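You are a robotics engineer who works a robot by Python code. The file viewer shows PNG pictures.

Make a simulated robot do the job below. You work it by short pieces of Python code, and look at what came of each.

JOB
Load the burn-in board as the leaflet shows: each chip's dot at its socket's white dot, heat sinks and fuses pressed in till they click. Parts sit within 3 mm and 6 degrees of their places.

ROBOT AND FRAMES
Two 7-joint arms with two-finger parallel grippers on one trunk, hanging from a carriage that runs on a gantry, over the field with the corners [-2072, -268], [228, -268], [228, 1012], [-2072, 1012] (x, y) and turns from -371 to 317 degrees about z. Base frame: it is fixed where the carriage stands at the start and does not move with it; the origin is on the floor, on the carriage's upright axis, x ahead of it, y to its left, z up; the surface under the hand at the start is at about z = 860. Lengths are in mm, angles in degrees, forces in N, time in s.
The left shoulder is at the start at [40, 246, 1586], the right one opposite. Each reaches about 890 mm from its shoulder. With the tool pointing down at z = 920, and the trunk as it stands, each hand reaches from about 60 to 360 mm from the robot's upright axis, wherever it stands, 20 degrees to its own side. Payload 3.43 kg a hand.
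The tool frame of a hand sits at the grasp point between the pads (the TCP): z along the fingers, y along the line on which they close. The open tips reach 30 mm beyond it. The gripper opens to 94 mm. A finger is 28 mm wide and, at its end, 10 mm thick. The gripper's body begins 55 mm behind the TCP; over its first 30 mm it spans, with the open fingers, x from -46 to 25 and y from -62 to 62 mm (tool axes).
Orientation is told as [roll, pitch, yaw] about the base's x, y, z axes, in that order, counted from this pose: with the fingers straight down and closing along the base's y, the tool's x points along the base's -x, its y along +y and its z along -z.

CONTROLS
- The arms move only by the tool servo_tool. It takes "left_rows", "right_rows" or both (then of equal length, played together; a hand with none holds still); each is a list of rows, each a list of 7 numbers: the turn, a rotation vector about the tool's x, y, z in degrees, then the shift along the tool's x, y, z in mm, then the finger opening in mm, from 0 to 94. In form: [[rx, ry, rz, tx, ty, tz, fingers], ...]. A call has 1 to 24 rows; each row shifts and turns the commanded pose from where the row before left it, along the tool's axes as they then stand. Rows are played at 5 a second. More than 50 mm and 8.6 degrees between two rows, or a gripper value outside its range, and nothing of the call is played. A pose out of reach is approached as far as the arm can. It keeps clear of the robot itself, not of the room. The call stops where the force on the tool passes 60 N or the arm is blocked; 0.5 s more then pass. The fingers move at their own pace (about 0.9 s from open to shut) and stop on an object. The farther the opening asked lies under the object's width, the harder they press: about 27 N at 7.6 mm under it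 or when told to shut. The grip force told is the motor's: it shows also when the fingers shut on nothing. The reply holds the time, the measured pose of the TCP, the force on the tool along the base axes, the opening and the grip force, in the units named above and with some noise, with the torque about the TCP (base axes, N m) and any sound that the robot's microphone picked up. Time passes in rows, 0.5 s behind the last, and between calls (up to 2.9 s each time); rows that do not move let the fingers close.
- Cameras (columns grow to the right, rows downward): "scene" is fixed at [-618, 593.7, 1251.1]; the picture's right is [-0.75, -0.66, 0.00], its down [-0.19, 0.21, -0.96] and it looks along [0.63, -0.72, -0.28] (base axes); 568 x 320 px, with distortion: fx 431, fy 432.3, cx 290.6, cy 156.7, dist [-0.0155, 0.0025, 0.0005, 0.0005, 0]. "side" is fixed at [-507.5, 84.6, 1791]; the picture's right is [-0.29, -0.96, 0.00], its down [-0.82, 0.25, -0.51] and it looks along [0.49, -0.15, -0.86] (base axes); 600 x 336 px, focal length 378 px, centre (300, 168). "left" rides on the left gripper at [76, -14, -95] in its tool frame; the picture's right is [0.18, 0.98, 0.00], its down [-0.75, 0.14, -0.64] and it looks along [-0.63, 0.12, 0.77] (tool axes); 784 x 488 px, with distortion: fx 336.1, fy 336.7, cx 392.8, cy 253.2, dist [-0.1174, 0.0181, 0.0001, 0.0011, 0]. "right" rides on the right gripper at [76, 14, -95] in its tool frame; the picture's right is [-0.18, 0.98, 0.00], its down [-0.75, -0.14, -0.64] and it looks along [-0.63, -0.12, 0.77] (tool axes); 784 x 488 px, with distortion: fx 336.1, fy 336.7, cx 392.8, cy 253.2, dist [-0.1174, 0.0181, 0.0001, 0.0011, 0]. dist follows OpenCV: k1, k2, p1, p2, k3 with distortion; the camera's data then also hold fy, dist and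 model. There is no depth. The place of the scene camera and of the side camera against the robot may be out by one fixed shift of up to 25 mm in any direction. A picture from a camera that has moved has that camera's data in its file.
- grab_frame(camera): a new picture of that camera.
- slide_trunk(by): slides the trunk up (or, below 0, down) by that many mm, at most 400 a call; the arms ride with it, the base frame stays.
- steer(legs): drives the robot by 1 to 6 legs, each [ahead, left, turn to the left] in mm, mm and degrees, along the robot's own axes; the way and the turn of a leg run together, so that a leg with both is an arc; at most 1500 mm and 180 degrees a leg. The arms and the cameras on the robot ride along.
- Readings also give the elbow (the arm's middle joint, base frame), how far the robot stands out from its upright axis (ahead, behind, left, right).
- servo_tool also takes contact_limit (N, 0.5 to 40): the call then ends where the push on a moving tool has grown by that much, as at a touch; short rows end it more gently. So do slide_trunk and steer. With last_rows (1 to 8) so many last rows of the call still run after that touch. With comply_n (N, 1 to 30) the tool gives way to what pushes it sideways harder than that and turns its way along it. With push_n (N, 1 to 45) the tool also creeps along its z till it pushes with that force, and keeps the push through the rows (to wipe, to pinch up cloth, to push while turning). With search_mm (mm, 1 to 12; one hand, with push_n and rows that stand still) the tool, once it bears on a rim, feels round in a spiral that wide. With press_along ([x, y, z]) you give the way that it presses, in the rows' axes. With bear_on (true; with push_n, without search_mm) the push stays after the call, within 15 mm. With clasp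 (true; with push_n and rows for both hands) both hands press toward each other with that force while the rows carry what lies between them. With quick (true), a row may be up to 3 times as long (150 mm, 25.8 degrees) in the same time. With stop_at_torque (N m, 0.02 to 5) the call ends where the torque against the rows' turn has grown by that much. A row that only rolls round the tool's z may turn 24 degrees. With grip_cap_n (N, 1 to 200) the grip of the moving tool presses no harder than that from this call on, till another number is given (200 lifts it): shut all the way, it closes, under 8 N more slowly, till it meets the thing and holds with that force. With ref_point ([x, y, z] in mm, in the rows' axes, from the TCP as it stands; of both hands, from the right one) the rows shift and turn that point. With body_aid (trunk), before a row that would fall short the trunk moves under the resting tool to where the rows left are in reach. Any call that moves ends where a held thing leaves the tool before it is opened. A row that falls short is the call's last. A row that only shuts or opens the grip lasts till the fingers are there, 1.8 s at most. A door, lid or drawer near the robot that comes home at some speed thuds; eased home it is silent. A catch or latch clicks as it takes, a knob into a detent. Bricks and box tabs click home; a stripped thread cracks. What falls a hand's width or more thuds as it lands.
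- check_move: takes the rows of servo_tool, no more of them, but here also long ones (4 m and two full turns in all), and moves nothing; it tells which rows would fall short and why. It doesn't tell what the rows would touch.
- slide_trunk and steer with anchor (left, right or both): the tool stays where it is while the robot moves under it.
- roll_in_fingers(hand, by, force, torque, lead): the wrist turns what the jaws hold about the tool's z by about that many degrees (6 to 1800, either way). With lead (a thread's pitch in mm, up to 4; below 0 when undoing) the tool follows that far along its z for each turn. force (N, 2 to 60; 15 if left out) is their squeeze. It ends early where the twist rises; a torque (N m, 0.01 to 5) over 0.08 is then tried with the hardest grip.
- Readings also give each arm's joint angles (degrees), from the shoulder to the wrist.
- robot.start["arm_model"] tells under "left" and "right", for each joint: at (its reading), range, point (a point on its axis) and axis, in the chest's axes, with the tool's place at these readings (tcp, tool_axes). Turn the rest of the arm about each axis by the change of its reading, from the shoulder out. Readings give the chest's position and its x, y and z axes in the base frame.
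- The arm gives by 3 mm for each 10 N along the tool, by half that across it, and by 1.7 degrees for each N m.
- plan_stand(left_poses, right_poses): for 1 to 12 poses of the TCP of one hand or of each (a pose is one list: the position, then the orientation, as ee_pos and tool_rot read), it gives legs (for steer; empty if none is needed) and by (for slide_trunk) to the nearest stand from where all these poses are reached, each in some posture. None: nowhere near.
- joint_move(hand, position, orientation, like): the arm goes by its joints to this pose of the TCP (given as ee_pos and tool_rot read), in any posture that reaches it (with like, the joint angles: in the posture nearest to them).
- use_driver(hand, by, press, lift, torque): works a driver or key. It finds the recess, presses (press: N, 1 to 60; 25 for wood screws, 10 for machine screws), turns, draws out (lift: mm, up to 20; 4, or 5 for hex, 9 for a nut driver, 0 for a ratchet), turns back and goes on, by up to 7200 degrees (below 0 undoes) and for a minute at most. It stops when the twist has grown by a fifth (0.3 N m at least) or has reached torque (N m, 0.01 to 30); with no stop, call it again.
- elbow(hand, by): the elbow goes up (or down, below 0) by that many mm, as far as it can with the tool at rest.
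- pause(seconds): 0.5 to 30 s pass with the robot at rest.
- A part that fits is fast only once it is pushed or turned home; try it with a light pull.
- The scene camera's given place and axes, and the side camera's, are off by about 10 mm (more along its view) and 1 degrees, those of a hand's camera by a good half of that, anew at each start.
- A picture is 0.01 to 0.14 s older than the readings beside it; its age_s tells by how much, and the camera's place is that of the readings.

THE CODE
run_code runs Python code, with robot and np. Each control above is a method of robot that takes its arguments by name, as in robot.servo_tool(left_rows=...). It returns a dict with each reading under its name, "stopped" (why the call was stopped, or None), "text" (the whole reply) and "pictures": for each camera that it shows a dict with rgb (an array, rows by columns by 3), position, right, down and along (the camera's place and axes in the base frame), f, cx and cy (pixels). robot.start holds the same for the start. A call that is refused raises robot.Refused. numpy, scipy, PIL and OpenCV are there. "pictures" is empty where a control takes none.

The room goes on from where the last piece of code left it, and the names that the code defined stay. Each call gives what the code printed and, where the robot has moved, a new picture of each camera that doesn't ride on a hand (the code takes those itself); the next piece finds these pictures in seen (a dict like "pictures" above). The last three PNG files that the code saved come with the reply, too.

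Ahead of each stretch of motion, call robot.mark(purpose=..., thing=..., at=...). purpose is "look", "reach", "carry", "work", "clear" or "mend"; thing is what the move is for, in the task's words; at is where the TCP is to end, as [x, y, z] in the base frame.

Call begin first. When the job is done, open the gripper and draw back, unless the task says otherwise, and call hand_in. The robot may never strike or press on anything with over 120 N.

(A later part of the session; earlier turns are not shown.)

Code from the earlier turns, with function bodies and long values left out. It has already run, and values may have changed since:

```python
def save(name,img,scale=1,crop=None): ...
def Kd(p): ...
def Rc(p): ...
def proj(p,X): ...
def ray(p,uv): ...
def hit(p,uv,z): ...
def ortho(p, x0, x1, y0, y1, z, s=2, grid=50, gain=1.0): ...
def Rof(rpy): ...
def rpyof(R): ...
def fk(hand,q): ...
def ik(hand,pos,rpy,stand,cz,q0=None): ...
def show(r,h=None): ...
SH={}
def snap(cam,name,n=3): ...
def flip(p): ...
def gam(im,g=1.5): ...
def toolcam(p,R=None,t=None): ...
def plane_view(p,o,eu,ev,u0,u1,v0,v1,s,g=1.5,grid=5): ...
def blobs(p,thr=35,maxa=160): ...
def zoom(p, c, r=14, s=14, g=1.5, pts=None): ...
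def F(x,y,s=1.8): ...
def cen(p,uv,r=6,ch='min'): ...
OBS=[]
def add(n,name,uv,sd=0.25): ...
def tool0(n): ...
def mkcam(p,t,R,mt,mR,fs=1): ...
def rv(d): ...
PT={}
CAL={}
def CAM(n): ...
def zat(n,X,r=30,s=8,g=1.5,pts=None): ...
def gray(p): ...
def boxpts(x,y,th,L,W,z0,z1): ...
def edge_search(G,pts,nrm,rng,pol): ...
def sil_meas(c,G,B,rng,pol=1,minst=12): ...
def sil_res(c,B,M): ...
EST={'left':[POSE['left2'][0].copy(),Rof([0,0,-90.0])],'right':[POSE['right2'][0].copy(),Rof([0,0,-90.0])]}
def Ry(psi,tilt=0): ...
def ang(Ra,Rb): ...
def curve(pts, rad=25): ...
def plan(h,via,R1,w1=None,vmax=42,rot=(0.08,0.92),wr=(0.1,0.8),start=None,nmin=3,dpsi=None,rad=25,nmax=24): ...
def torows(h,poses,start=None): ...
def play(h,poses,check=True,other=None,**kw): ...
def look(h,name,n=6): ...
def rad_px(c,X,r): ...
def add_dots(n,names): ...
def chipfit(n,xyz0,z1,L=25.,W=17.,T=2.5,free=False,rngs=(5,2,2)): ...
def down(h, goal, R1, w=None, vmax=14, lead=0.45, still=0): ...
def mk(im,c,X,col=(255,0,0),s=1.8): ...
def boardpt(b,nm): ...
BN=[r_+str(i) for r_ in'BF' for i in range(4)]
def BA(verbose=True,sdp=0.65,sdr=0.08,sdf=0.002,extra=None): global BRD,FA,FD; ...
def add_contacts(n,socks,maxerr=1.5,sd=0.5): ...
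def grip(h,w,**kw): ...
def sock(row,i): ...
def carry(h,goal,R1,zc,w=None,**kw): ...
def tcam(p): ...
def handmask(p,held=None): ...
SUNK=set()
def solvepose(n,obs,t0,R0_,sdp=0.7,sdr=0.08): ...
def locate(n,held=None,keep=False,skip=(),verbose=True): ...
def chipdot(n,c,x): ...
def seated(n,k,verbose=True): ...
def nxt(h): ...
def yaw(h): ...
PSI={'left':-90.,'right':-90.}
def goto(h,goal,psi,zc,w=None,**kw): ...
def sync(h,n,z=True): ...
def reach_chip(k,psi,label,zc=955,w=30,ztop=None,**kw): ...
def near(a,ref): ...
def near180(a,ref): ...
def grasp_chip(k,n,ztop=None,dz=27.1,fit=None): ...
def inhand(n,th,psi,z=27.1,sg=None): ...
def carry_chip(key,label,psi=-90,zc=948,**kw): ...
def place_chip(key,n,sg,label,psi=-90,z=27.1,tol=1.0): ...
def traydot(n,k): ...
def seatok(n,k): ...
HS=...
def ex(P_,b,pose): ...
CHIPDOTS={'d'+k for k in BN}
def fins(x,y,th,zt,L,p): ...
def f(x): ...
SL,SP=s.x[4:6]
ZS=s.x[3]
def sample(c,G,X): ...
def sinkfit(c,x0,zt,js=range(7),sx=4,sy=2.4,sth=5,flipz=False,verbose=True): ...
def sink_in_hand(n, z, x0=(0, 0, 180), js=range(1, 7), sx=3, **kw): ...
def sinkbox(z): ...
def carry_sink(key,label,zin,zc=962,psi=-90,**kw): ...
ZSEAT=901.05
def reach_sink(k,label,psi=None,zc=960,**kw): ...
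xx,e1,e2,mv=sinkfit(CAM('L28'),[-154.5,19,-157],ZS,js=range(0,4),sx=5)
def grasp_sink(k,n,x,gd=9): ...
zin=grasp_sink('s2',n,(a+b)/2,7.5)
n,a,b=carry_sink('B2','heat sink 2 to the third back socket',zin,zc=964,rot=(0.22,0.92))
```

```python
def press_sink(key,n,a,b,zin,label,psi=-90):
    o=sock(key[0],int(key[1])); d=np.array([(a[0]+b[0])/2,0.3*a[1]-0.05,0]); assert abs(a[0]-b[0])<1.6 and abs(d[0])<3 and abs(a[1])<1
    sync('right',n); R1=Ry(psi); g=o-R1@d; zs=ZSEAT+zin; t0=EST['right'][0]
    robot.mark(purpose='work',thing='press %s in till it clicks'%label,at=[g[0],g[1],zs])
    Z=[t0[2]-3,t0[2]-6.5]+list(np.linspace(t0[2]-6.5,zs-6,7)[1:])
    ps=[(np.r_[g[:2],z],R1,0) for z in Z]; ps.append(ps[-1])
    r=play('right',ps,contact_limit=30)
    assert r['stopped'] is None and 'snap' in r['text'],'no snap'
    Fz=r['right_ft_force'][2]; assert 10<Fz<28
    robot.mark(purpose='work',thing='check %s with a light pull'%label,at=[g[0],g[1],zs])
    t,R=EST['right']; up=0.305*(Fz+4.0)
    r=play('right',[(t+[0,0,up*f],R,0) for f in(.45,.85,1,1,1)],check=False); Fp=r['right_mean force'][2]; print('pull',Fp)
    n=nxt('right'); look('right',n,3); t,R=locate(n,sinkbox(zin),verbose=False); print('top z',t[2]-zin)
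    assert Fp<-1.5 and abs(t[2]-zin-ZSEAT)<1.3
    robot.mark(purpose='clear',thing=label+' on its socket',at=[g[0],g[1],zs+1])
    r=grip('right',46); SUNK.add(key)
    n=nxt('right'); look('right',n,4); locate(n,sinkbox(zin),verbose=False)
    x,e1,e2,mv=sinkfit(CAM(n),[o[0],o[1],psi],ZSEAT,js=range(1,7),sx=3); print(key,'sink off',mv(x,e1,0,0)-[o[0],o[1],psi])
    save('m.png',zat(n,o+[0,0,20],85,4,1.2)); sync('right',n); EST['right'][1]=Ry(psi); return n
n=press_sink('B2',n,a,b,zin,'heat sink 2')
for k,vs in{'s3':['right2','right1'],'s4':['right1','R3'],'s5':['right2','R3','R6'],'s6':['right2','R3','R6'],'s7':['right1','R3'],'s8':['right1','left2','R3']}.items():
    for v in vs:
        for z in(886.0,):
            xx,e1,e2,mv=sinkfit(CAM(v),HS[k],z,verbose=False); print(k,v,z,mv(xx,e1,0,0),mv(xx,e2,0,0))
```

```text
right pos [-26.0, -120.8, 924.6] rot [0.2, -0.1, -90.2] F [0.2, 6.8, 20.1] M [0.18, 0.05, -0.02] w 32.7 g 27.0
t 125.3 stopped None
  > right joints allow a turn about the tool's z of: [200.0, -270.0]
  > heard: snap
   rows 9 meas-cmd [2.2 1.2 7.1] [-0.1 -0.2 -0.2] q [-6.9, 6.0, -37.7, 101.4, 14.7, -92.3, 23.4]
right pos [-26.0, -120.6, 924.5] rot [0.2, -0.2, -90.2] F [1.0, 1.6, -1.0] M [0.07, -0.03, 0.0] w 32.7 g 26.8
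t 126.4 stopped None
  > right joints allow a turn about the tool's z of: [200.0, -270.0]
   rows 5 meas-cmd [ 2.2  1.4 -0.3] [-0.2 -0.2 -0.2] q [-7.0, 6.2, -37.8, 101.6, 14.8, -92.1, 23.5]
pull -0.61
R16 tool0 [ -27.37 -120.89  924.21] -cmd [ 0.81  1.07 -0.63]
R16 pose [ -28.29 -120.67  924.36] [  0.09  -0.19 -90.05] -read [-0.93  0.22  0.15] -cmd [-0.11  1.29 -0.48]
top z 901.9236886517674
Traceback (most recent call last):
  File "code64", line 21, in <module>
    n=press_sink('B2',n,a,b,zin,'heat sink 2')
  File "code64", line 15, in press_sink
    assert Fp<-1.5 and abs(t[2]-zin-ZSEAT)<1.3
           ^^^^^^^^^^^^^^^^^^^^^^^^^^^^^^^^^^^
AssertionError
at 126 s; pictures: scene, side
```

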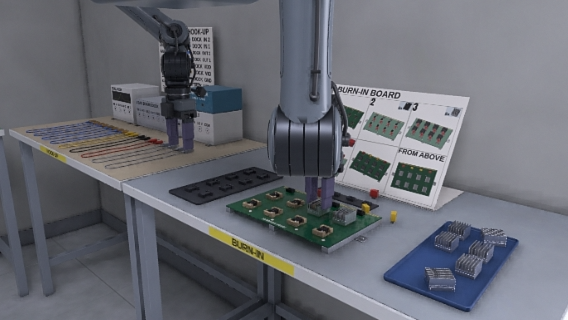

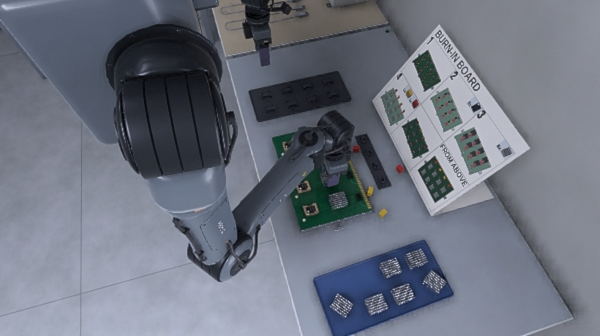

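```python
def pull_more(mm):
    t,R=EST['right']; r=play('right',[(t+[0,0,mm],R,0)]*3,check=False); print('pull',r['right_mean force'][2]); return r['right_mean force'][2]
def release_sink(key,zin,label,psi=-90):
    o=sock(key[0],int(key[1]))
    robot.mark(purpose='clear',thing=label+' on its socket',at=[o[0],o[1],ZSEAT+zin+1])
    r=grip('right',46); SUNK.add(key)
    n=nxt('right'); look('right',n,4); locate(n,sinkbox(zin),verbose=False)
    x,e1,e2,mv=sinkfit(CAM(n),[o[0],o[1],psi],ZSEAT,js=range(1,7),sx=3); print(key,'sink off',mv(x,e1,0,0)-[o[0],o[1],psi])
    save('m.png',zat(n,o+[0,0,20],85,4,1.2)); sync('right',n); EST['right'][1]=Ry(psi); return n
assert pull_more(1.2)<-2
n=release_sink('B2',zin,'heat sink 2')
save('l.png',gam(flip(SH[n]),1.3),1.6)
for k,vs in{'s3':['right2','right1'],'s4':['right1','R3'],'s5':['right2','R3','R6'],'s6':['right2','R3','R6'],'s7':['right1','R3'],'s8':['right1','left2','R3']}.items():
    for v in vs:
        for z in(886.0,):
            xx,e1,e2,mv=sinkfit(CAM(v),HS[k],z,verbose=False); print(k,v,z,mv(xx,e1,0,0),mv(xx,e2,0,0))
```

```text
right pos [-26.0, -120.6, 924.5] rot [0.2, -0.2, -90.2] F [2.4, -0.3, -6.2] M [0.05, -0.1, 0.05] w 32.7 g 26.9
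t 127.1 stopped None
  > right joints allow a turn about the tool's z of: [200.0, -270.0]
   rows 3 meas-cmd [ 2.2  1.4 -1.5] [-0.2 -0.2 -0.2] q [-7.0, 6.2, -37.8, 101.6, 14.8, -92.1, 23.5]
pull -5.43
right pos [-26.3, -121.0, 924.6] rot [0.2, -0.2, -90.2] F [0.8, 0.7, -0.4] M [0.02, 0.0, 0.01] w 45.4 g 0.1
t 128.8 stopped None
  > right joints allow a turn about the tool's z of: [200.0, -270.0]
   rows 1 meas-cmd [ 1.9  1.  -1.4] [-0.2 -0.2 -0.2] q [-7.0, 6.2, -37.8, 101.6, 14.8, -92.1, 23.5]
R17 tool0 [ -27.62 -121.24  924.31] -cmd [ 0.56  0.72 -1.73]
R17 pose [ -28.52 -120.99  924.44] [  0.09  -0.2  -90.07] -read [-0.91  0.25  0.13] -cmd [-0.34  0.97 -1.6 ]
fins: contrast 76  far end -0.11 (112)  near end -0.28 (98)
B2 sink off [-0.3   0.11  0.2 ]
s3 right2 886.0 [-353.76  -40.59 -141.2 ] [-354.05  -40.82 -141.2 ]
s3 right1 886.0 [-354.34  -40.79 -141.2 ] [-354.54  -40.96 -141.2 ]
s4 right1 886.0 [-373.91 -119.8   -87.95] [-373.9  -119.9   -87.95]
code53:26: RuntimeWarning: invalid value encountered in scalar divide
  d2=np.r_[np.zeros(4),on[8:]-on[:-8],np.zeros(4)]; m=np.abs(aa+SL/2)<sx; k2=np.argmax(d2*m); w=np.clip(d2-0.6*d2[k2],0,None)*(np.abs(aa-aa[k2])<1.2); e2=(w*aa).sum()/w.sum()+SL/2
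s4 R3 886.0 [-373.12 -119.57  -87.65] [   nan    nan -87.65]
s5 right2 886.0 [-370.15 -188.82  -87.5 ] [-370.14 -189.09  -87.5 ]
s5 R3 886.0 [-370.03 -189.36  -87.35] [-370.02 -189.64  -87.35]
s5 R6 886.0 [-370.12 -189.48  -87.35] [-370.1  -190.04  -87.35]
s6 right2 886.0 [-304.44 -186.04  -87.5 ] [-304.45 -185.9   -87.5 ]
s6 R3 886.0 [-304.33 -186.36  -87.35] [-304.32 -186.58  -87.35]
s6 R6 886.0 [-304.43 -186.4   -87.35] [-304.4  -186.94  -87.35]
s7 right1 886.0 [-301.59 -256.31  -87.35] [-301.61 -255.71  -87.35]
s7 R3 886.0 [-301.17 -254.44  -87.35] [-301.12 -255.63  -87.35]
s8 right1 886.0 [-365.16 -271.71 -149.75] [-366.5  -272.5  -149.75]
s8 left2 886.0 [-365.2  -272.21 -149.45] [-365.77 -272.55 -149.45]
s8 R3 886.0 [-365.1  -271.78 -150.2 ] [-365.79 -272.18 -150.2 ]
at 129 s; pictures: scene, side, m.png, l.png
```

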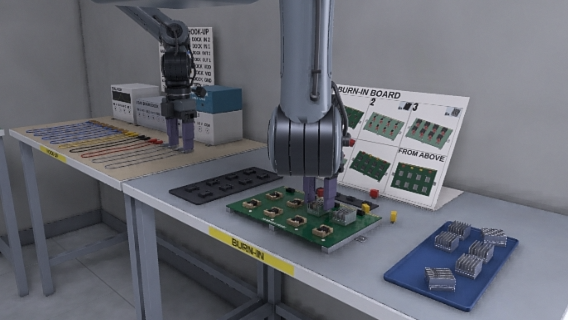

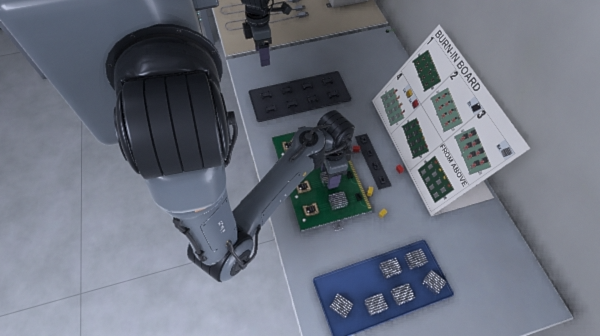

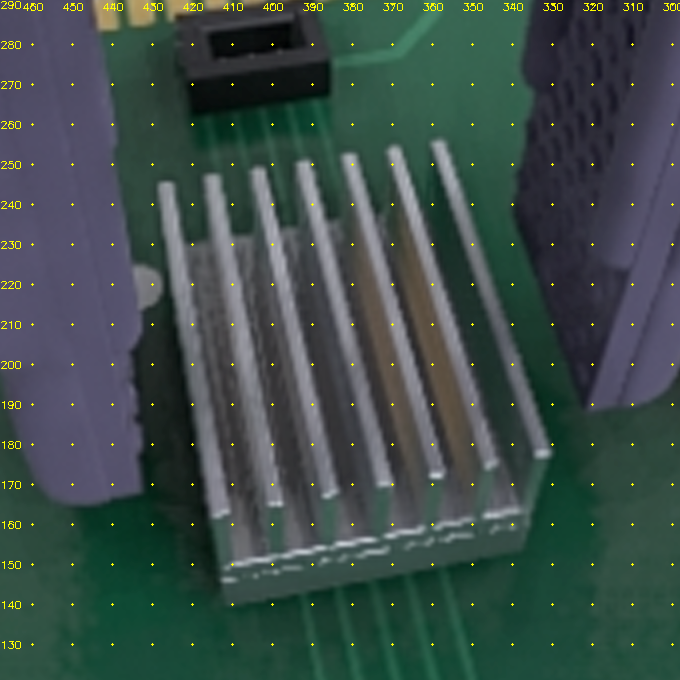

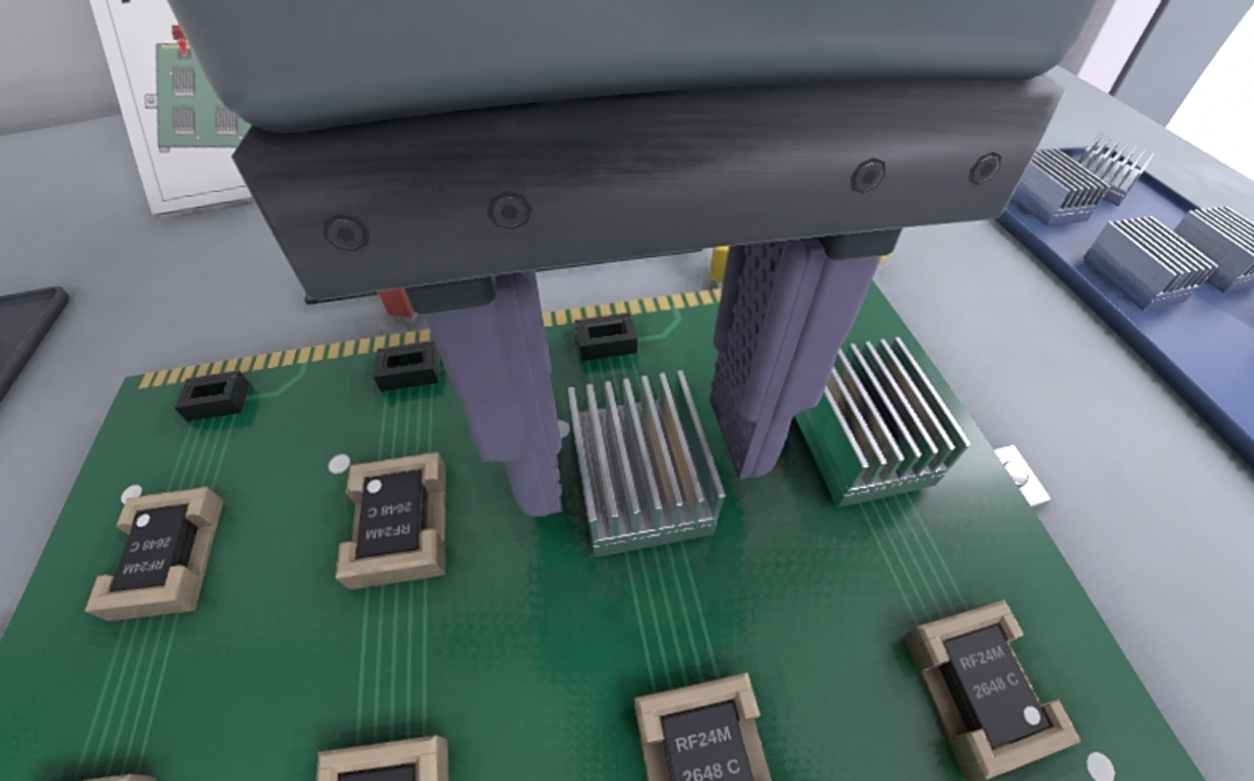

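```python
HS.update({'s3':[-354,-40.7,-141.2,886.0],'s4':[-373.6,-119.8,-87.7,886.0],'s5':[-370.1,-189.3,-87.4,886.0],'s6':[-304.4,-186.3,-87.4,886.0],'s7':[-301.3,-255.8,-87.4,886.0],'s8':[-365.4,-272.1,-149.7,886.0]})
def press_sink(key,n,a,b,zin,label,psi=-90):
    o=sock(key[0],int(key[1])); d=np.array([(a[0]+b[0])/2,0.3*a[1]-0.05,0]); assert abs(a[0]-b[0])<1.6 and abs(d[0])<3 and abs(a[1])<1
    sync('right',n); R1=Ry(psi); g=o-R1@d; zs=ZSEAT+zin; t0=EST['right'][0]
    robot.mark(purpose='work',thing='press %s in till it clicks'%label,at=[g[0],g[1],zs])
    Z=[t0[2]-3,t0[2]-6.5]+list(np.linspace(t0[2]-6.5,zs-6,7)[1:])
    ps=[(np.r_[g[:2],z],R1,0) for z in Z]; ps.append(ps[-1])
    r=play('right',ps,contact_limit=30)
    assert r['stopped'] is None and 'snap' in r['text'],'no snap'
    Fz=r['right_ft_force'][2]; assert 10<Fz<28
    robot.mark(purpose='work',thing='check %s with a light pull'%label,at=[g[0],g[1],zs])
    t,R=EST['right']; up=0.33*Fz+1.45
    r=play('right',[(t+[0,0,up*f],R,0) for f in(.45,.85,1,1,1)],check=False); Fp=r['right_mean force'][2]; print('pull',Fp)
    if Fp>-2: Fp=pull_more(0.3*(Fp+4))
    n=nxt('right'); look('right',n,3); t,R=locate(n,sinkbox(zin),verbose=False); print('top z',t[2]-zin)
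    assert Fp<-1.5 and abs(t[2]-zin-ZSEAT)<1.6
    return release_sink(key,zin,label,psi)
def fetch_sink(k,key,num,where,zc=964,**kw):
    n,a,b=reach_sink(k,'heat sink %d (blue tray)'%num,**kw); x=(a+b)/2
    assert np.linalg.norm(a[:2]-b[:2])<2 and np.linalg.norm(x[:2]-HS[k][:2])<2.5
    zin=grasp_sink(k,n,x)
    n,a,b=carry_sink(key,'heat sink %d to the %s socket'%(num,where),zin,zc=zc,vmax=42,rot=(0.15,0.9))
    return n,a,b,zin
n,a,b,zin=fetch_sink('s6','B1',3,'second back')
```

```text
right pos [-306.0, -188.2, 931.4] rot [0.2, -0.2, -87.1] F [0.6, -0.2, -0.9] M [0.02, 0.05, 0.0] w 45.4 g 0.1
t 131.4 stopped None
  > right joints allow a turn about the tool's z of: [250.0, -210.0]
   rows 11 meas-cmd [-1.6 -1.9  2.4] [-0.19 -0.21  0.3 ] q [-6.2, -1.3, 12.8, 99.8, 5.8, -93.4, -21.5]
R18 tool0 [-305.44 -187.83  931.36] -cmd [-1.04 -1.53  2.36]
R18 pose [-305.44 -187.83  931.36] [  0.21  -0.23 -87.1 ] -read [0. 0. 0.] -cmd [-1.04 -1.53  2.36]
fins: contrast 93  far end 0.72 (113)  near end 0.59 (112)
far [-304.76 -187.04  -87.05] near [-304.77 -186.91  -87.05] expected [-304.4, -186.3, -87.4]
right pos [-304.4, -186.6, 906.8] rot [-0.2, 0.2, -87.1] F [0.9, -0.4, 0.8] M [0.02, -0.04, -0.02] w 45.4 g 0.1
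t 132.7 stopped None
  > right joints allow a turn about the tool's z of: [260.0, -230.0]
   rows 5 meas-cmd [ 0.4  0.4 -0.2] [ 0.19  0.21 -0.05] q [-6.0, -1.1, 12.4, 95.8, 5.8, -89.8, -21.1]
R19 tool0 [-304.59 -186.12  906.39] -cmd [ 0.18  0.86 -0.61]
R19 pose [-304.59 -186.12  906.39] [ -0.17   0.2  -87.14] -read [0. 0. 0.] -cmd [ 0.18  0.86 -0.61]
fins: contrast 77  far end -0.75 (104)  near end -0.73 (82)
R19 sink in hand far [  0.75  -0.2  179.9 ] near [  0.73  -0.2  179.9 ]
right pos [-304.3, -186.4, 906.5] rot [-0.2, 0.2, -87.1] F [-0.2, -0.5, 0.8] M [0.05, 0.0, -0.01] w 33.0 g 26.8
t 133.7 stopped None
  > right joints allow a turn about the tool's z of: [260.0, -230.0]
   rows 1 meas-cmd [ 0.5  0.6 -0.5] [ 0.19  0.21 -0.05] q [-6.0, -1.1, 12.4, 95.8, 5.8, -89.8, -21.1]
zin 20.69670811208084
right pos [45.2, -121.8, 941.0] rot [-0.2, -0.2, -90.0] F [0.5, 0.6, -0.8] M [-0.03, 0.01, -0.02] w 33.0 g 27.0
t 136.7 stopped None
  > right joints allow a turn about the tool's z of: [190.0, -210.0]
   rows 13 meas-cmd [ 1.3 -0.6  0.1] [-0.2  0.2 -0. ] q [0.2, 2.1, -47.7, 96.0, 15.0, -94.8, 32.9]
R20 tool0 [  45.78 -121.77  939.86] -cmd [ 1.92 -0.61 -1.04]
R20 dots [('B0', [-0.1, 0.0]), ('B3', [0.0, 0.0]), ('dB0', [0.1, -0.1]), ('dF2', [0.1, 0.1]), ('dF3', [-0.2, -0.0])] contacts 0 rms 0.09
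R20 pose [  44.76 -121.87  939.73] [ -0.27  -0.19 -90.1 ] -read [-1.02 -0.1  -0.13] -cmd [ 0.9  -0.72 -1.16]
fins: contrast 63  far end -0.28 (131)  near end -0.56 (70)
R20 sink in hand far [  0.28   0.1  180.5 ] near [  0.56   0.1  180.5 ]
at 137 s; pictures: scene, side, n.png
```

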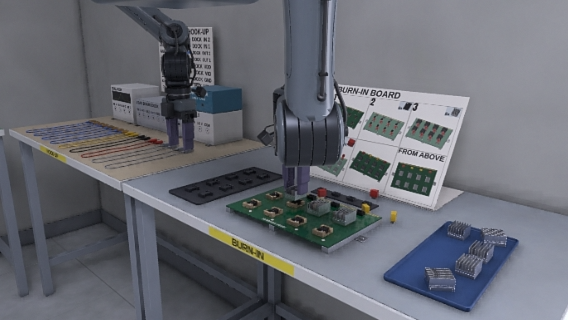

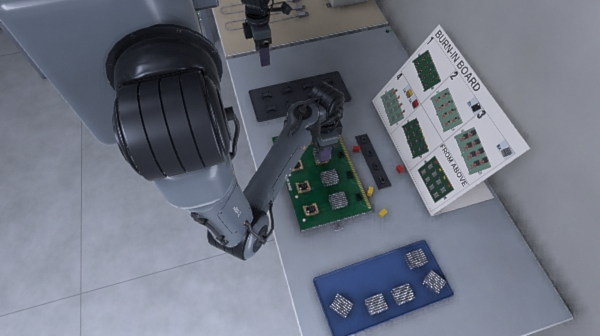

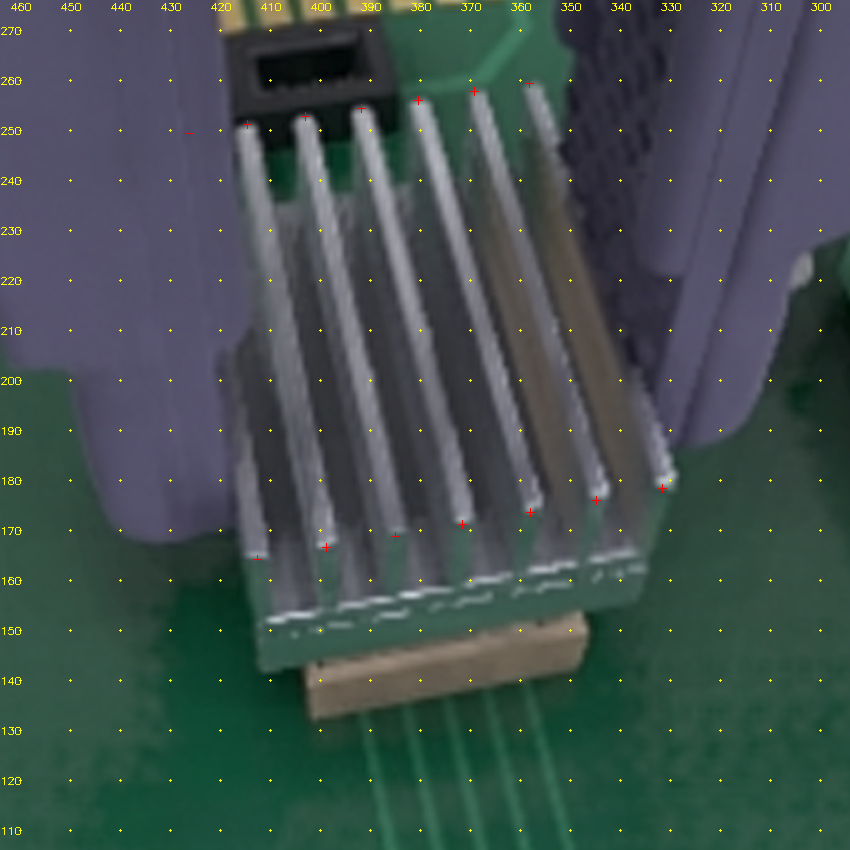

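```python
n=press_sink('B1',n,a,b,zin,'heat sink 3')
n,a,b,zin=fetch_sink('s7','B0',4,'back-left')
save('l.png',gam(flip(SH[n]),1.3),1.6)
```

```text
right pos [44.2, -121.1, 922.0] rot [-0.1, 0.3, -90.2] F [-3.8, 5.7, 16.8] M [0.12, 0.15, -0.03] w 33.0 g 27.3
t 138.7 stopped None
  > right joints allow a turn about the tool's z of: [140.0, -290.0]
  > heard: snap
   rows 9 meas-cmd [0.3 0.5 6.3] [ 0.3  0.1 -0.2] q [-0.5, 1.1, -46.4, 93.1, 14.6, -92.1, 31.9]
right pos [44.2, -121.1, 922.0] rot [-0.1, 0.2, -90.2] F [-1.3, 1.9, 0.5] M [0.07, 0.08, 0.0] w 33.0 g 26.6
t 139.8 stopped None
  > right joints allow a turn about the tool's z of: [200.0, -280.0]
   rows 5 meas-cmd [ 0.3  0.5 -0.7] [ 0.2  0.1 -0.2] q [-0.6, 1.2, -46.4, 93.2, 14.6, -92.2, 31.9]
pull 0.67
right pos [44.2, -121.0, 922.1] rot [-0.1, 0.2, -90.2] F [-0.4, -0.1, -5.4] M [0.0, 0.09, 0.0] w 33.0 g 27.1
t 140.5 stopped None
  > right joints allow a turn about the tool's z of: [200.0, -280.0]
   rows 3 meas-cmd [ 0.3  0.6 -2. ] [ 0.2  0.1 -0.2] q [-0.6, 1.2, -46.4, 93.2, 14.6, -92.2, 31.9]
pull -5.3
R21 tool0 [  43.83 -121.61  921.78] -cmd [-0.05 -0.04 -2.36]
R21 pose [  43.81 -121.3   922.13] [ -0.03   0.21 -90.1 ] -read [-0.03  0.31  0.35] -cmd [-0.08  0.27 -2.02]
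top z 901.429425787139
right pos [44.3, -121.1, 922.2] rot [-0.1, 0.2, -90.2] F [0.2, 0.6, -0.6] M [-0.01, 0.01, 0.0] w 45.8 g 0.1
t 141.7 stopped None
  > right joints allow a turn about the tool's z of: [200.0, -280.0]
   rows 1 meas-cmd [ 0.4  0.5 -1.9] [ 0.2  0.1 -0.2] q [-0.7, 1.2, -46.4, 93.3, 14.6, -92.1, 31.9]
R22 tool0 [  43.93 -121.71  921.93] -cmd [ 0.05 -0.14 -2.21]
R22 pose [  43.96 -121.4   922.28] [ -0.02   0.2  -90.1 ] -read [0.03 0.31 0.35] -cmd [ 0.08  0.17 -1.86]
fins: contrast 75  far end -0.06 (107)  near end -0.20 (78)
B1 sink off [-0.2   0.06  0.05]
right pos [-302.0, -256.7, 931.5] rot [0.1, 0.2, -87.3] F [0.8, 0.3, 0.1] M [0.01, 0.01, 0.01] w 45.8 g 0.1
t 144.7 stopped None
  > right joints allow a turn about the tool's z of: [260.0, -230.0]
   rows 13 meas-cmd [-0.7 -0.9  2.5] [ 0.2  -0.09  0.1 ] q [5.1, 1.2, 10.7, 87.4, 2.4, -92.8, -15.8]
R23 tool0 [-302.22 -256.34  931.35] -cmd [-0.92 -0.54  2.35]
R23 pose [-302.22 -256.34  931.35] [  0.03   0.22 -87.27] -read [0. 0. 0.] -cmd [-0.92 -0.54  2.35]
fins: contrast 96  far end 0.41 (109)  near end 0.26 (116)
far [-301.88 -256.23  -87.05] near [-301.89 -256.09  -87.05] expected [-301.3, -255.8, -87.4]
right pos [-300.1, -256.0, 905.9] rot [0.1, 0.2, -87.3] F [0.2, 0.2, 0.0] M [0.01, -0.02, 0.0] w 45.8 g 0.1
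t 146.0 stopped None
  > right joints allow a turn about the tool's z of: [200.0, -270.0]
   rows 5 meas-cmd [ 1.8  0.2 -1.1] [ 0.2  -0.09 -0.25] q [5.2, 1.0, 10.8, 83.2, 2.3, -88.8, -15.8]
R24 tool0 [-300.32 -255.34  906.  ] -cmd [ 1.56  0.83 -1.  ]
R24 pose [-300.32 -255.34  906.  ] [  0.06   0.26 -87.32] -read [0. 0. 0.] -cmd [ 1.56  0.83 -1.  ]
fins: contrast 86  far end 1.03 (108)  near end 0.57 (104)
R24 sink in hand far [ -1.03  -0.5  179.75] near [ -0.57  -0.5  179.75]
right pos [-300.2, -255.9, 905.8] rot [0.1, 0.2, -87.3] F [-0.3, 0.5, -0.3] M [0.01, 0.05, -0.02] w 32.4 g 27.0
t 146.7 stopped None
  > right joints allow a turn about the tool's z of: [200.0, -270.0]
   rows 1 meas-cmd [ 1.7  0.3 -1.2] [ 0.2  -0.09 -0.25] q [5.2, 1.0, 10.8, 83.2, 2.3, -88.8, -15.8]
zin 20.502226471530776
right pos [119.0, -120.8, 940.2] rot [-0.2, -0.1, -90.2] F [1.0, -0.2, -0.5] M [0.0, -0.01, -0.02] w 32.4 g 27.2
t 150.2 stopped None
  > right joints allow a turn about the tool's z of: [70.0, -140.0]
   rows 15 meas-cmd [ 3.1  0.3 -0.5] [-0.1  0.2 -0.2] q [5.6, -5.7, -53.8, 85.5, 16.2, -93.7, 38.1]
R25 tool0 [ 118.   -121.16  939.84] -cmd [ 2.14 -0.01 -0.86]
R25 dots [('B2', [0.6, 0.1]), ('B3', [-0.1, -0.9]), ('dF1', [-0.2, 0.0]), ('dF2', [-0.2, 0.5])] contacts 0 rms 0.44
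R25 pose [ 117.7  -122.08  939.94] [ -0.19  -0.02 -90.26] -read [-0.3  -0.92  0.1 ] -cmd [ 1.84 -0.93 -0.76]
fins: contrast 57  far end 1.63 (126)  near end 1.03 (73)
R25 sink in hand far [ -1.63  -0.29 179.6 ] near [ -1.03  -0.29 179.6 ]
at 150 s; pictures: scene, side, m.png, n.png, l.png
```

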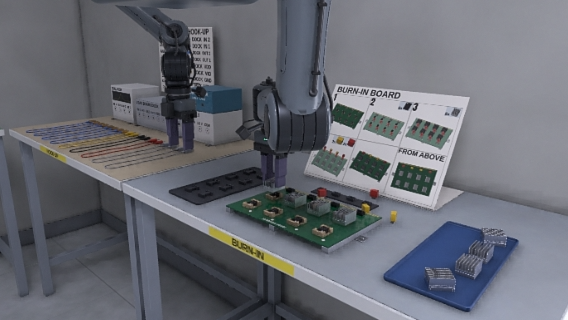

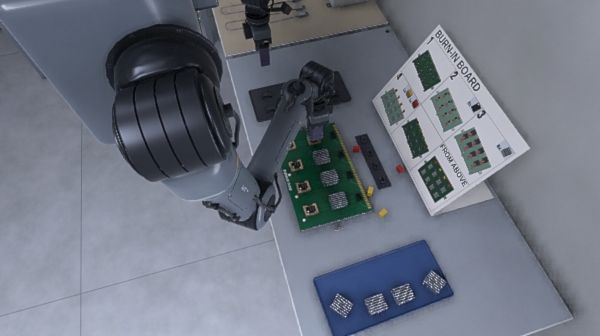

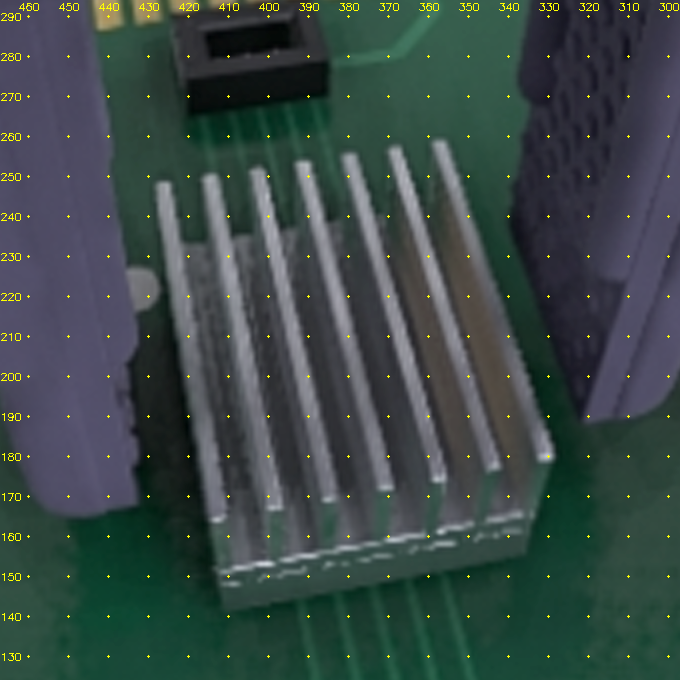

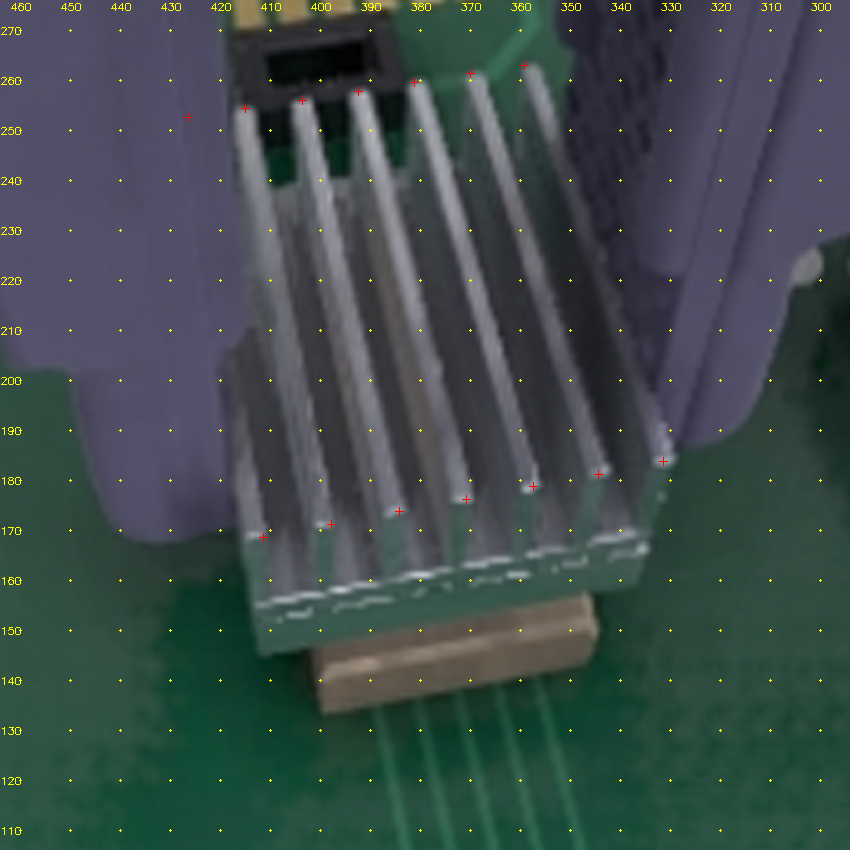

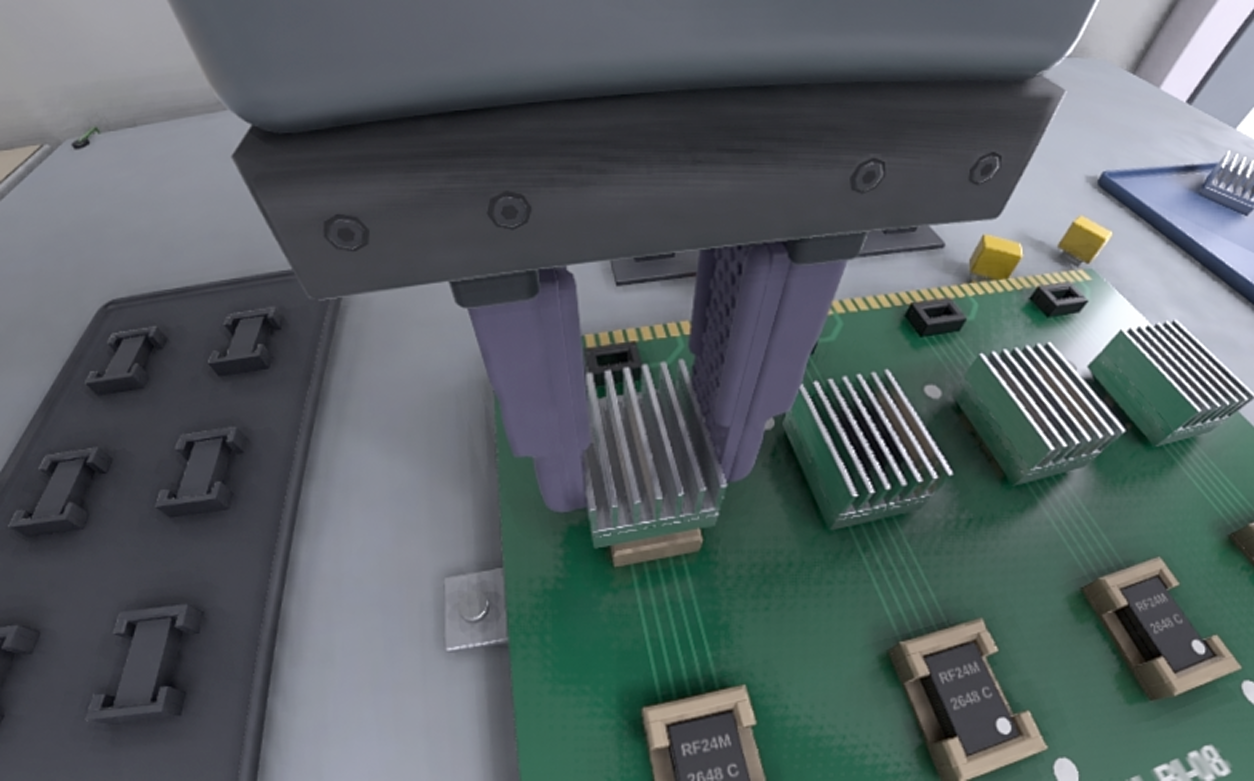

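```python
OBS[:]=[o for o in OBS if o[0]!=n]
locate(n,sinkbox(zin),skip=('B3',),keep=True)
o=sock('B',0); cc=hit(CAM(n),[(399.7,133),(346.3,143.5)],o[2])-o; print(cc,cc.mean(0))
assert np.abs(cc.mean(0)[:2]-[-0.3,17.3]).max()<0.9
n=press_sink('B0',n,a,b,zin,'heat sink 4')
```

```text
R25 dots [('B2', [0.4, -0.1]), ('dF1', [-0.2, 0.0]), ('dF2', [-0.1, 0.2])] contacts 0 rms 0.22
R25 pose [ 117.97 -121.98  940.12] [ -0.21  -0.03 -90.19] -read [-0.03 -0.83  0.28] -cmd [ 2.1  -0.84 -0.58]
[[ 13.56  17.08   0.  ]
 [-13.51  17.09   0.  ]] [ 0.03 17.09  0.  ]
right pos [115.3, -120.3, 920.6] rot [0.2, 0.2, -89.8] F [-2.8, 2.7, 15.3] M [0.07, 0.12, 0.05] w 32.4 g 27.3
t 152.1 stopped None
  > right joints allow a turn about the tool's z of: [50.0, -360.0]
  > heard: snap
   rows 9 meas-cmd [-0.7 -0.5  5. ] [ 0.2 -0.2  0.2] q [4.5, -6.2, -52.4, 82.8, 15.5, -90.5, 37.0]
right pos [115.3, -120.3, 920.6] rot [0.2, 0.2, -89.8] F [0.9, -2.1, -1.2] M [-0.01, 0.05, 0.0] w 32.4 g 27.3
t 153.2 stopped None
  > right joints allow a turn about the tool's z of: [50.0, -360.0]
   rows 5 meas-cmd [-0.7 -0.5 -1.5] [ 0.2 -0.2  0.2] q [4.4, -6.0, -52.5, 83.1, 15.6, -90.5, 37.0]
pull -0.25
right pos [115.3, -120.3, 920.6] rot [0.2, 0.2, -89.8] F [2.5, -3.0, -2.4] M [-0.05, 0.0, 0.0] w 32.4 g 27.0
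t 153.9 stopped None
  > right joints allow a turn about the tool's z of: [50.0, -360.0]
   rows 3 meas-cmd [-0.7 -0.5 -2.6] [ 0.2 -0.2  0.2] q [4.4, -6.0, -52.5, 83.1, 15.6, -90.5, 37.0]
pull -3.11
R26 tool0 [ 115.4  -120.31  920.79] -cmd [-0.6  -0.49 -2.38]
R26 pose [ 115.93 -120.3   920.98] [  0.08   0.17 -89.86] -read [0.53 0.01 0.19] -cmd [-0.07 -0.49 -2.2 ]
top z 900.4750024939333
right pos [115.0, -120.0, 920.3] rot [0.2, 0.2, -89.8] F [-0.1, 0.3, -0.6] M [0.02, 0.01, -0.01] w 45.9 g 0.2
t 155.7 stopped None
  > right joints allow a turn about the tool's z of: [50.0, -360.0]
   rows 1 meas-cmd [-1.  -0.2 -2.9] [ 0.2 -0.2  0.2] q [4.4, -6.0, -52.4, 83.0, 15.6, -90.5, 37.0]
R27 tool0 [ 115.15 -120.06  920.49] -cmd [-0.85 -0.24 -2.68]
R27 pose [ 115.7  -120.03  920.66] [  0.07   0.17 -89.86] -read [0.55 0.02 0.17] -cmd [-0.3  -0.22 -2.52]
fins: contrast 74  far end 0.27 (107)  near end 0.10 (55)
B0 sink off [-0.1  -0.27  0.35]
at 156 s; pictures: scene, side, m.png
```

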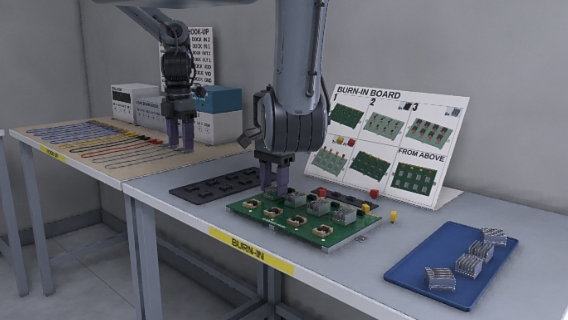

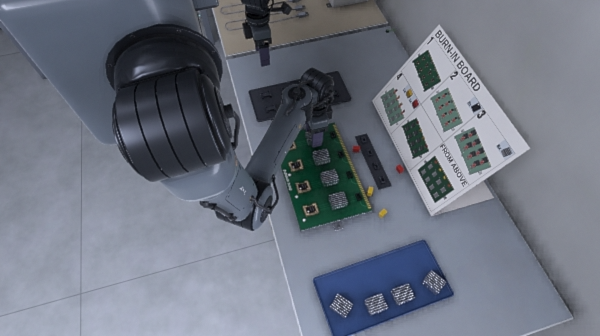

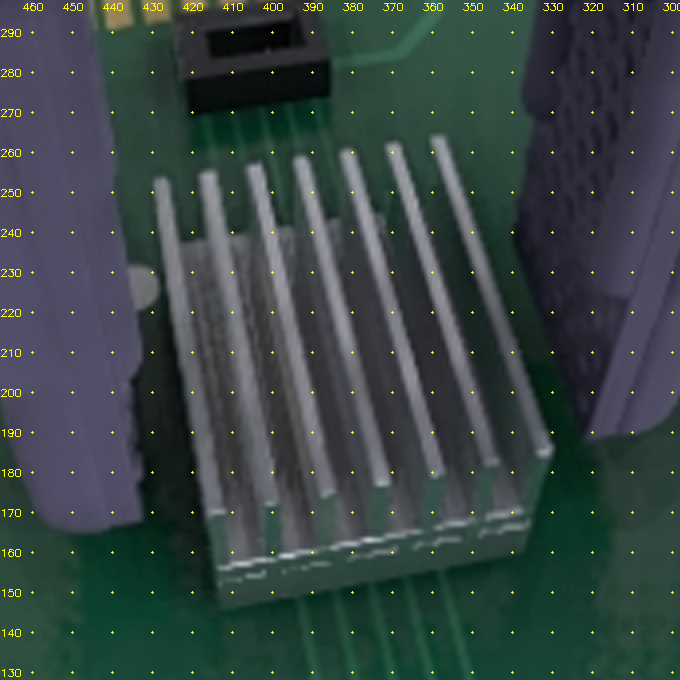

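```python
_locate=locate
def hidden(c,X,rad):
    d=c['position']-X
    for k in SUNK:
        o=sock(k[0],int(k[1]))
        for z in np.linspace(X[2],902,14):
            q=X+d/d[2]*(z-X[2])-o
            if abs(q[0])<16.7+rad and abs(q[1])<21+rad and z>X[2]+1: return True
    return False
def locate(n,held=None,keep=False,skip=(),verbose=True):
    global CHIPDOTS
    c=mkcam(SH[n],*tool0(n),*CAL[SH[n]['cam']]); sv=set(CHIPDOTS)
    sk=tuple(skip)+tuple(k for k in BN if hidden(c,PT[k],4.2))
    CHIPDOTS={k for k in sv if not hidden(c,PT[k],3.5)}
    try: return _locate(n,held,keep,sk,verbose)
    finally: CHIPDOTS=sv
def press_sink(key,n,a,b,zin,label,psi=-90):
    o=sock(key[0],int(key[1])); d=np.array([(a[0]+b[0])/2,0.3*a[1]-0.05,0]); assert abs(a[0]-b[0])<1.6 and abs(d[0])<3 and abs(a[1])<1
    sync('right',n); R1=Ry(psi); g=o-R1@d; zs=ZSEAT+zin; t0=EST['right'][0]
    robot.mark(purpose='work',thing='press %s in till it clicks'%label,at=[g[0],g[1],zs])
    Z=[t0[2]-3,t0[2]-6.5]+list(np.linspace(t0[2]-6.5,zs-6.3,7)[1:])
    ps=[(np.r_[g[:2],z],R1,0) for z in Z]; ps.append(ps[-1])
    r=play('right',ps,contact_limit=30)
    assert r['stopped'] is None and 'snap' in r['text'],'no snap'
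    Fz=r['right_ft_force'][2]; assert 10<Fz<28
    robot.mark(purpose='work',thing='check %s with a light pull'%label,at=[g[0],g[1],zs])
    t,R=EST['right']; up=0.33*Fz+2.5
    r=play('right',[(t+[0,0,up*f],R,0) for f in(.45,.85,1,1,1)],check=False); Fp=r['right_mean force'][2]; print('pull',Fp)
    if Fp>-1.8: Fp=pull_more(0.3*(Fp+4))
    n=nxt('right'); look('right',n,3); t,R=locate(n,sinkbox(zin),verbose=False); print('top z',t[2]-zin)
    assert Fp<-1.5 and abs(t[2]-zin-ZSEAT)<1.6
    return release_sink(key,zin,label,psi)
n,a,b,zin=fetch_sink('s5','F0',5,'front-left')
save('l.png',gam(flip(SH[n]),1.3),1.4)
```

```text
right pos [-371.1, -189.4, 930.2] rot [0.2, -0.2, -87.3] F [-0.8, -0.2, -1.0] M [0.01, 0.04, 0.01] w 45.9 g 0.2
t 159.2 stopped None
  > right joints allow a turn about the tool's z of: [260.0, -210.0]
   rows 16 meas-cmd [-1.  -0.1  1.2] [-0.19 -0.21  0.1 ] q [-2.2, -1.0, 23.4, 95.6, 2.4, -93.1, -28.5]
R28 tool0 [-370.42 -189.36  929.46] -cmd [-0.32 -0.06  0.46]
R28 pose [-370.42 -189.36  929.46] [  0.16  -0.16 -87.26] -read [0. 0. 0.] -cmd [-0.32 -0.06  0.46]
fins: contrast 100  far end 0.26 (114)  near end 0.31 (98)
far [-370.59 -189.59  -87.05] near [-370.58 -189.63  -87.05] expected [-370.1, -189.3, -87.4]
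right pos [-370.2, -189.3, 907.8] rot [0.2, -0.3, -87.3] F [-0.3, -0.2, 0.5] M [-0.04, -0.02, 0.0] w 45.9 g 0.0
t 160.4 stopped None
  > right joints allow a turn about the tool's z of: [280.0, -220.0]
   rows 5 meas-cmd [0.4 0.3 0.8] [-0.29 -0.21 -0.25] q [-1.9, -1.0, 23.6, 91.8, 2.2, -89.5, -28.6]
R29 tool0 [-370.57 -189.2   907.22] -cmd [0.02 0.41 0.22]
R29 pose [-370.57 -189.2   907.22] [  0.15  -0.22 -87.27] -read [0. 0. 0.] -cmd [0.02 0.41 0.22]
fins: contrast 82  far end 0.09 (107)  near end -0.02 (88)
R29 sink in hand far [ -0.09   0.5  180.05] near [  0.02   0.5  180.05]
right pos [-369.8, -189.3, 907.6] rot [-0.2, 0.0, -87.2] F [0.0, -0.4, -1.0] M [0.03, -0.02, 0.01] w 32.7 g 27.5
t 161.6 stopped None
  > right joints allow a turn about the tool's z of: [280.0, -220.0]
   rows 1 meas-cmd [0.8 0.3 0.6] [-0.01  0.2  -0.15] q [-2.0, -0.8, 23.1, 91.7, 2.4, -89.6, -28.2]
zin 21.1123006230614
right pos [115.8, -46.6, 941.6] rot [0.0, 0.0, -90.2] F [-0.6, 0.8, -0.4] M [0.0, 0.04, 0.01] w 32.7 g 27.0
t 165.2 stopped None
  > right joints allow a turn about the tool's z of: [170.0, -180.0]
   rows 16 meas-cmd [-0.1 -1.5  0.3] [-0.  -0.  -0.2] q [0.9, 0.5, -61.9, 95.0, 12.9, -95.2, 49.3]
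R30 tool0 [115.87 -46.07 941.9 ] -cmd [ 0.01 -0.93  0.59]
R30 dots [('F0', [0.1, -0.0]), ('F1', [-0.0, 0.0]), ('F2', [-0.0, -0.1]), ('F3', [-0.1, 0.0]), ('dF1', [-0.0, 0.1]), ('dF2', [-0.0, 0.0]), ('dF3', [0.1, 0.1])] contacts 0 rms 0.06
R30 pose [116.86 -46.2  942.42] [ -0.07   0.08 -90.22] -read [ 1.   -0.13  0.52] -cmd [ 1.   -1.06  1.11]
fins: contrast 63  far end 0.68 (100)  near end 0.20 (71)
R30 sink in hand far [ -0.67  -0.29 179.3 ] near [ -0.19  -0.3  179.3 ]
at 165 s; pictures: scene, side, n.png, l.png
```

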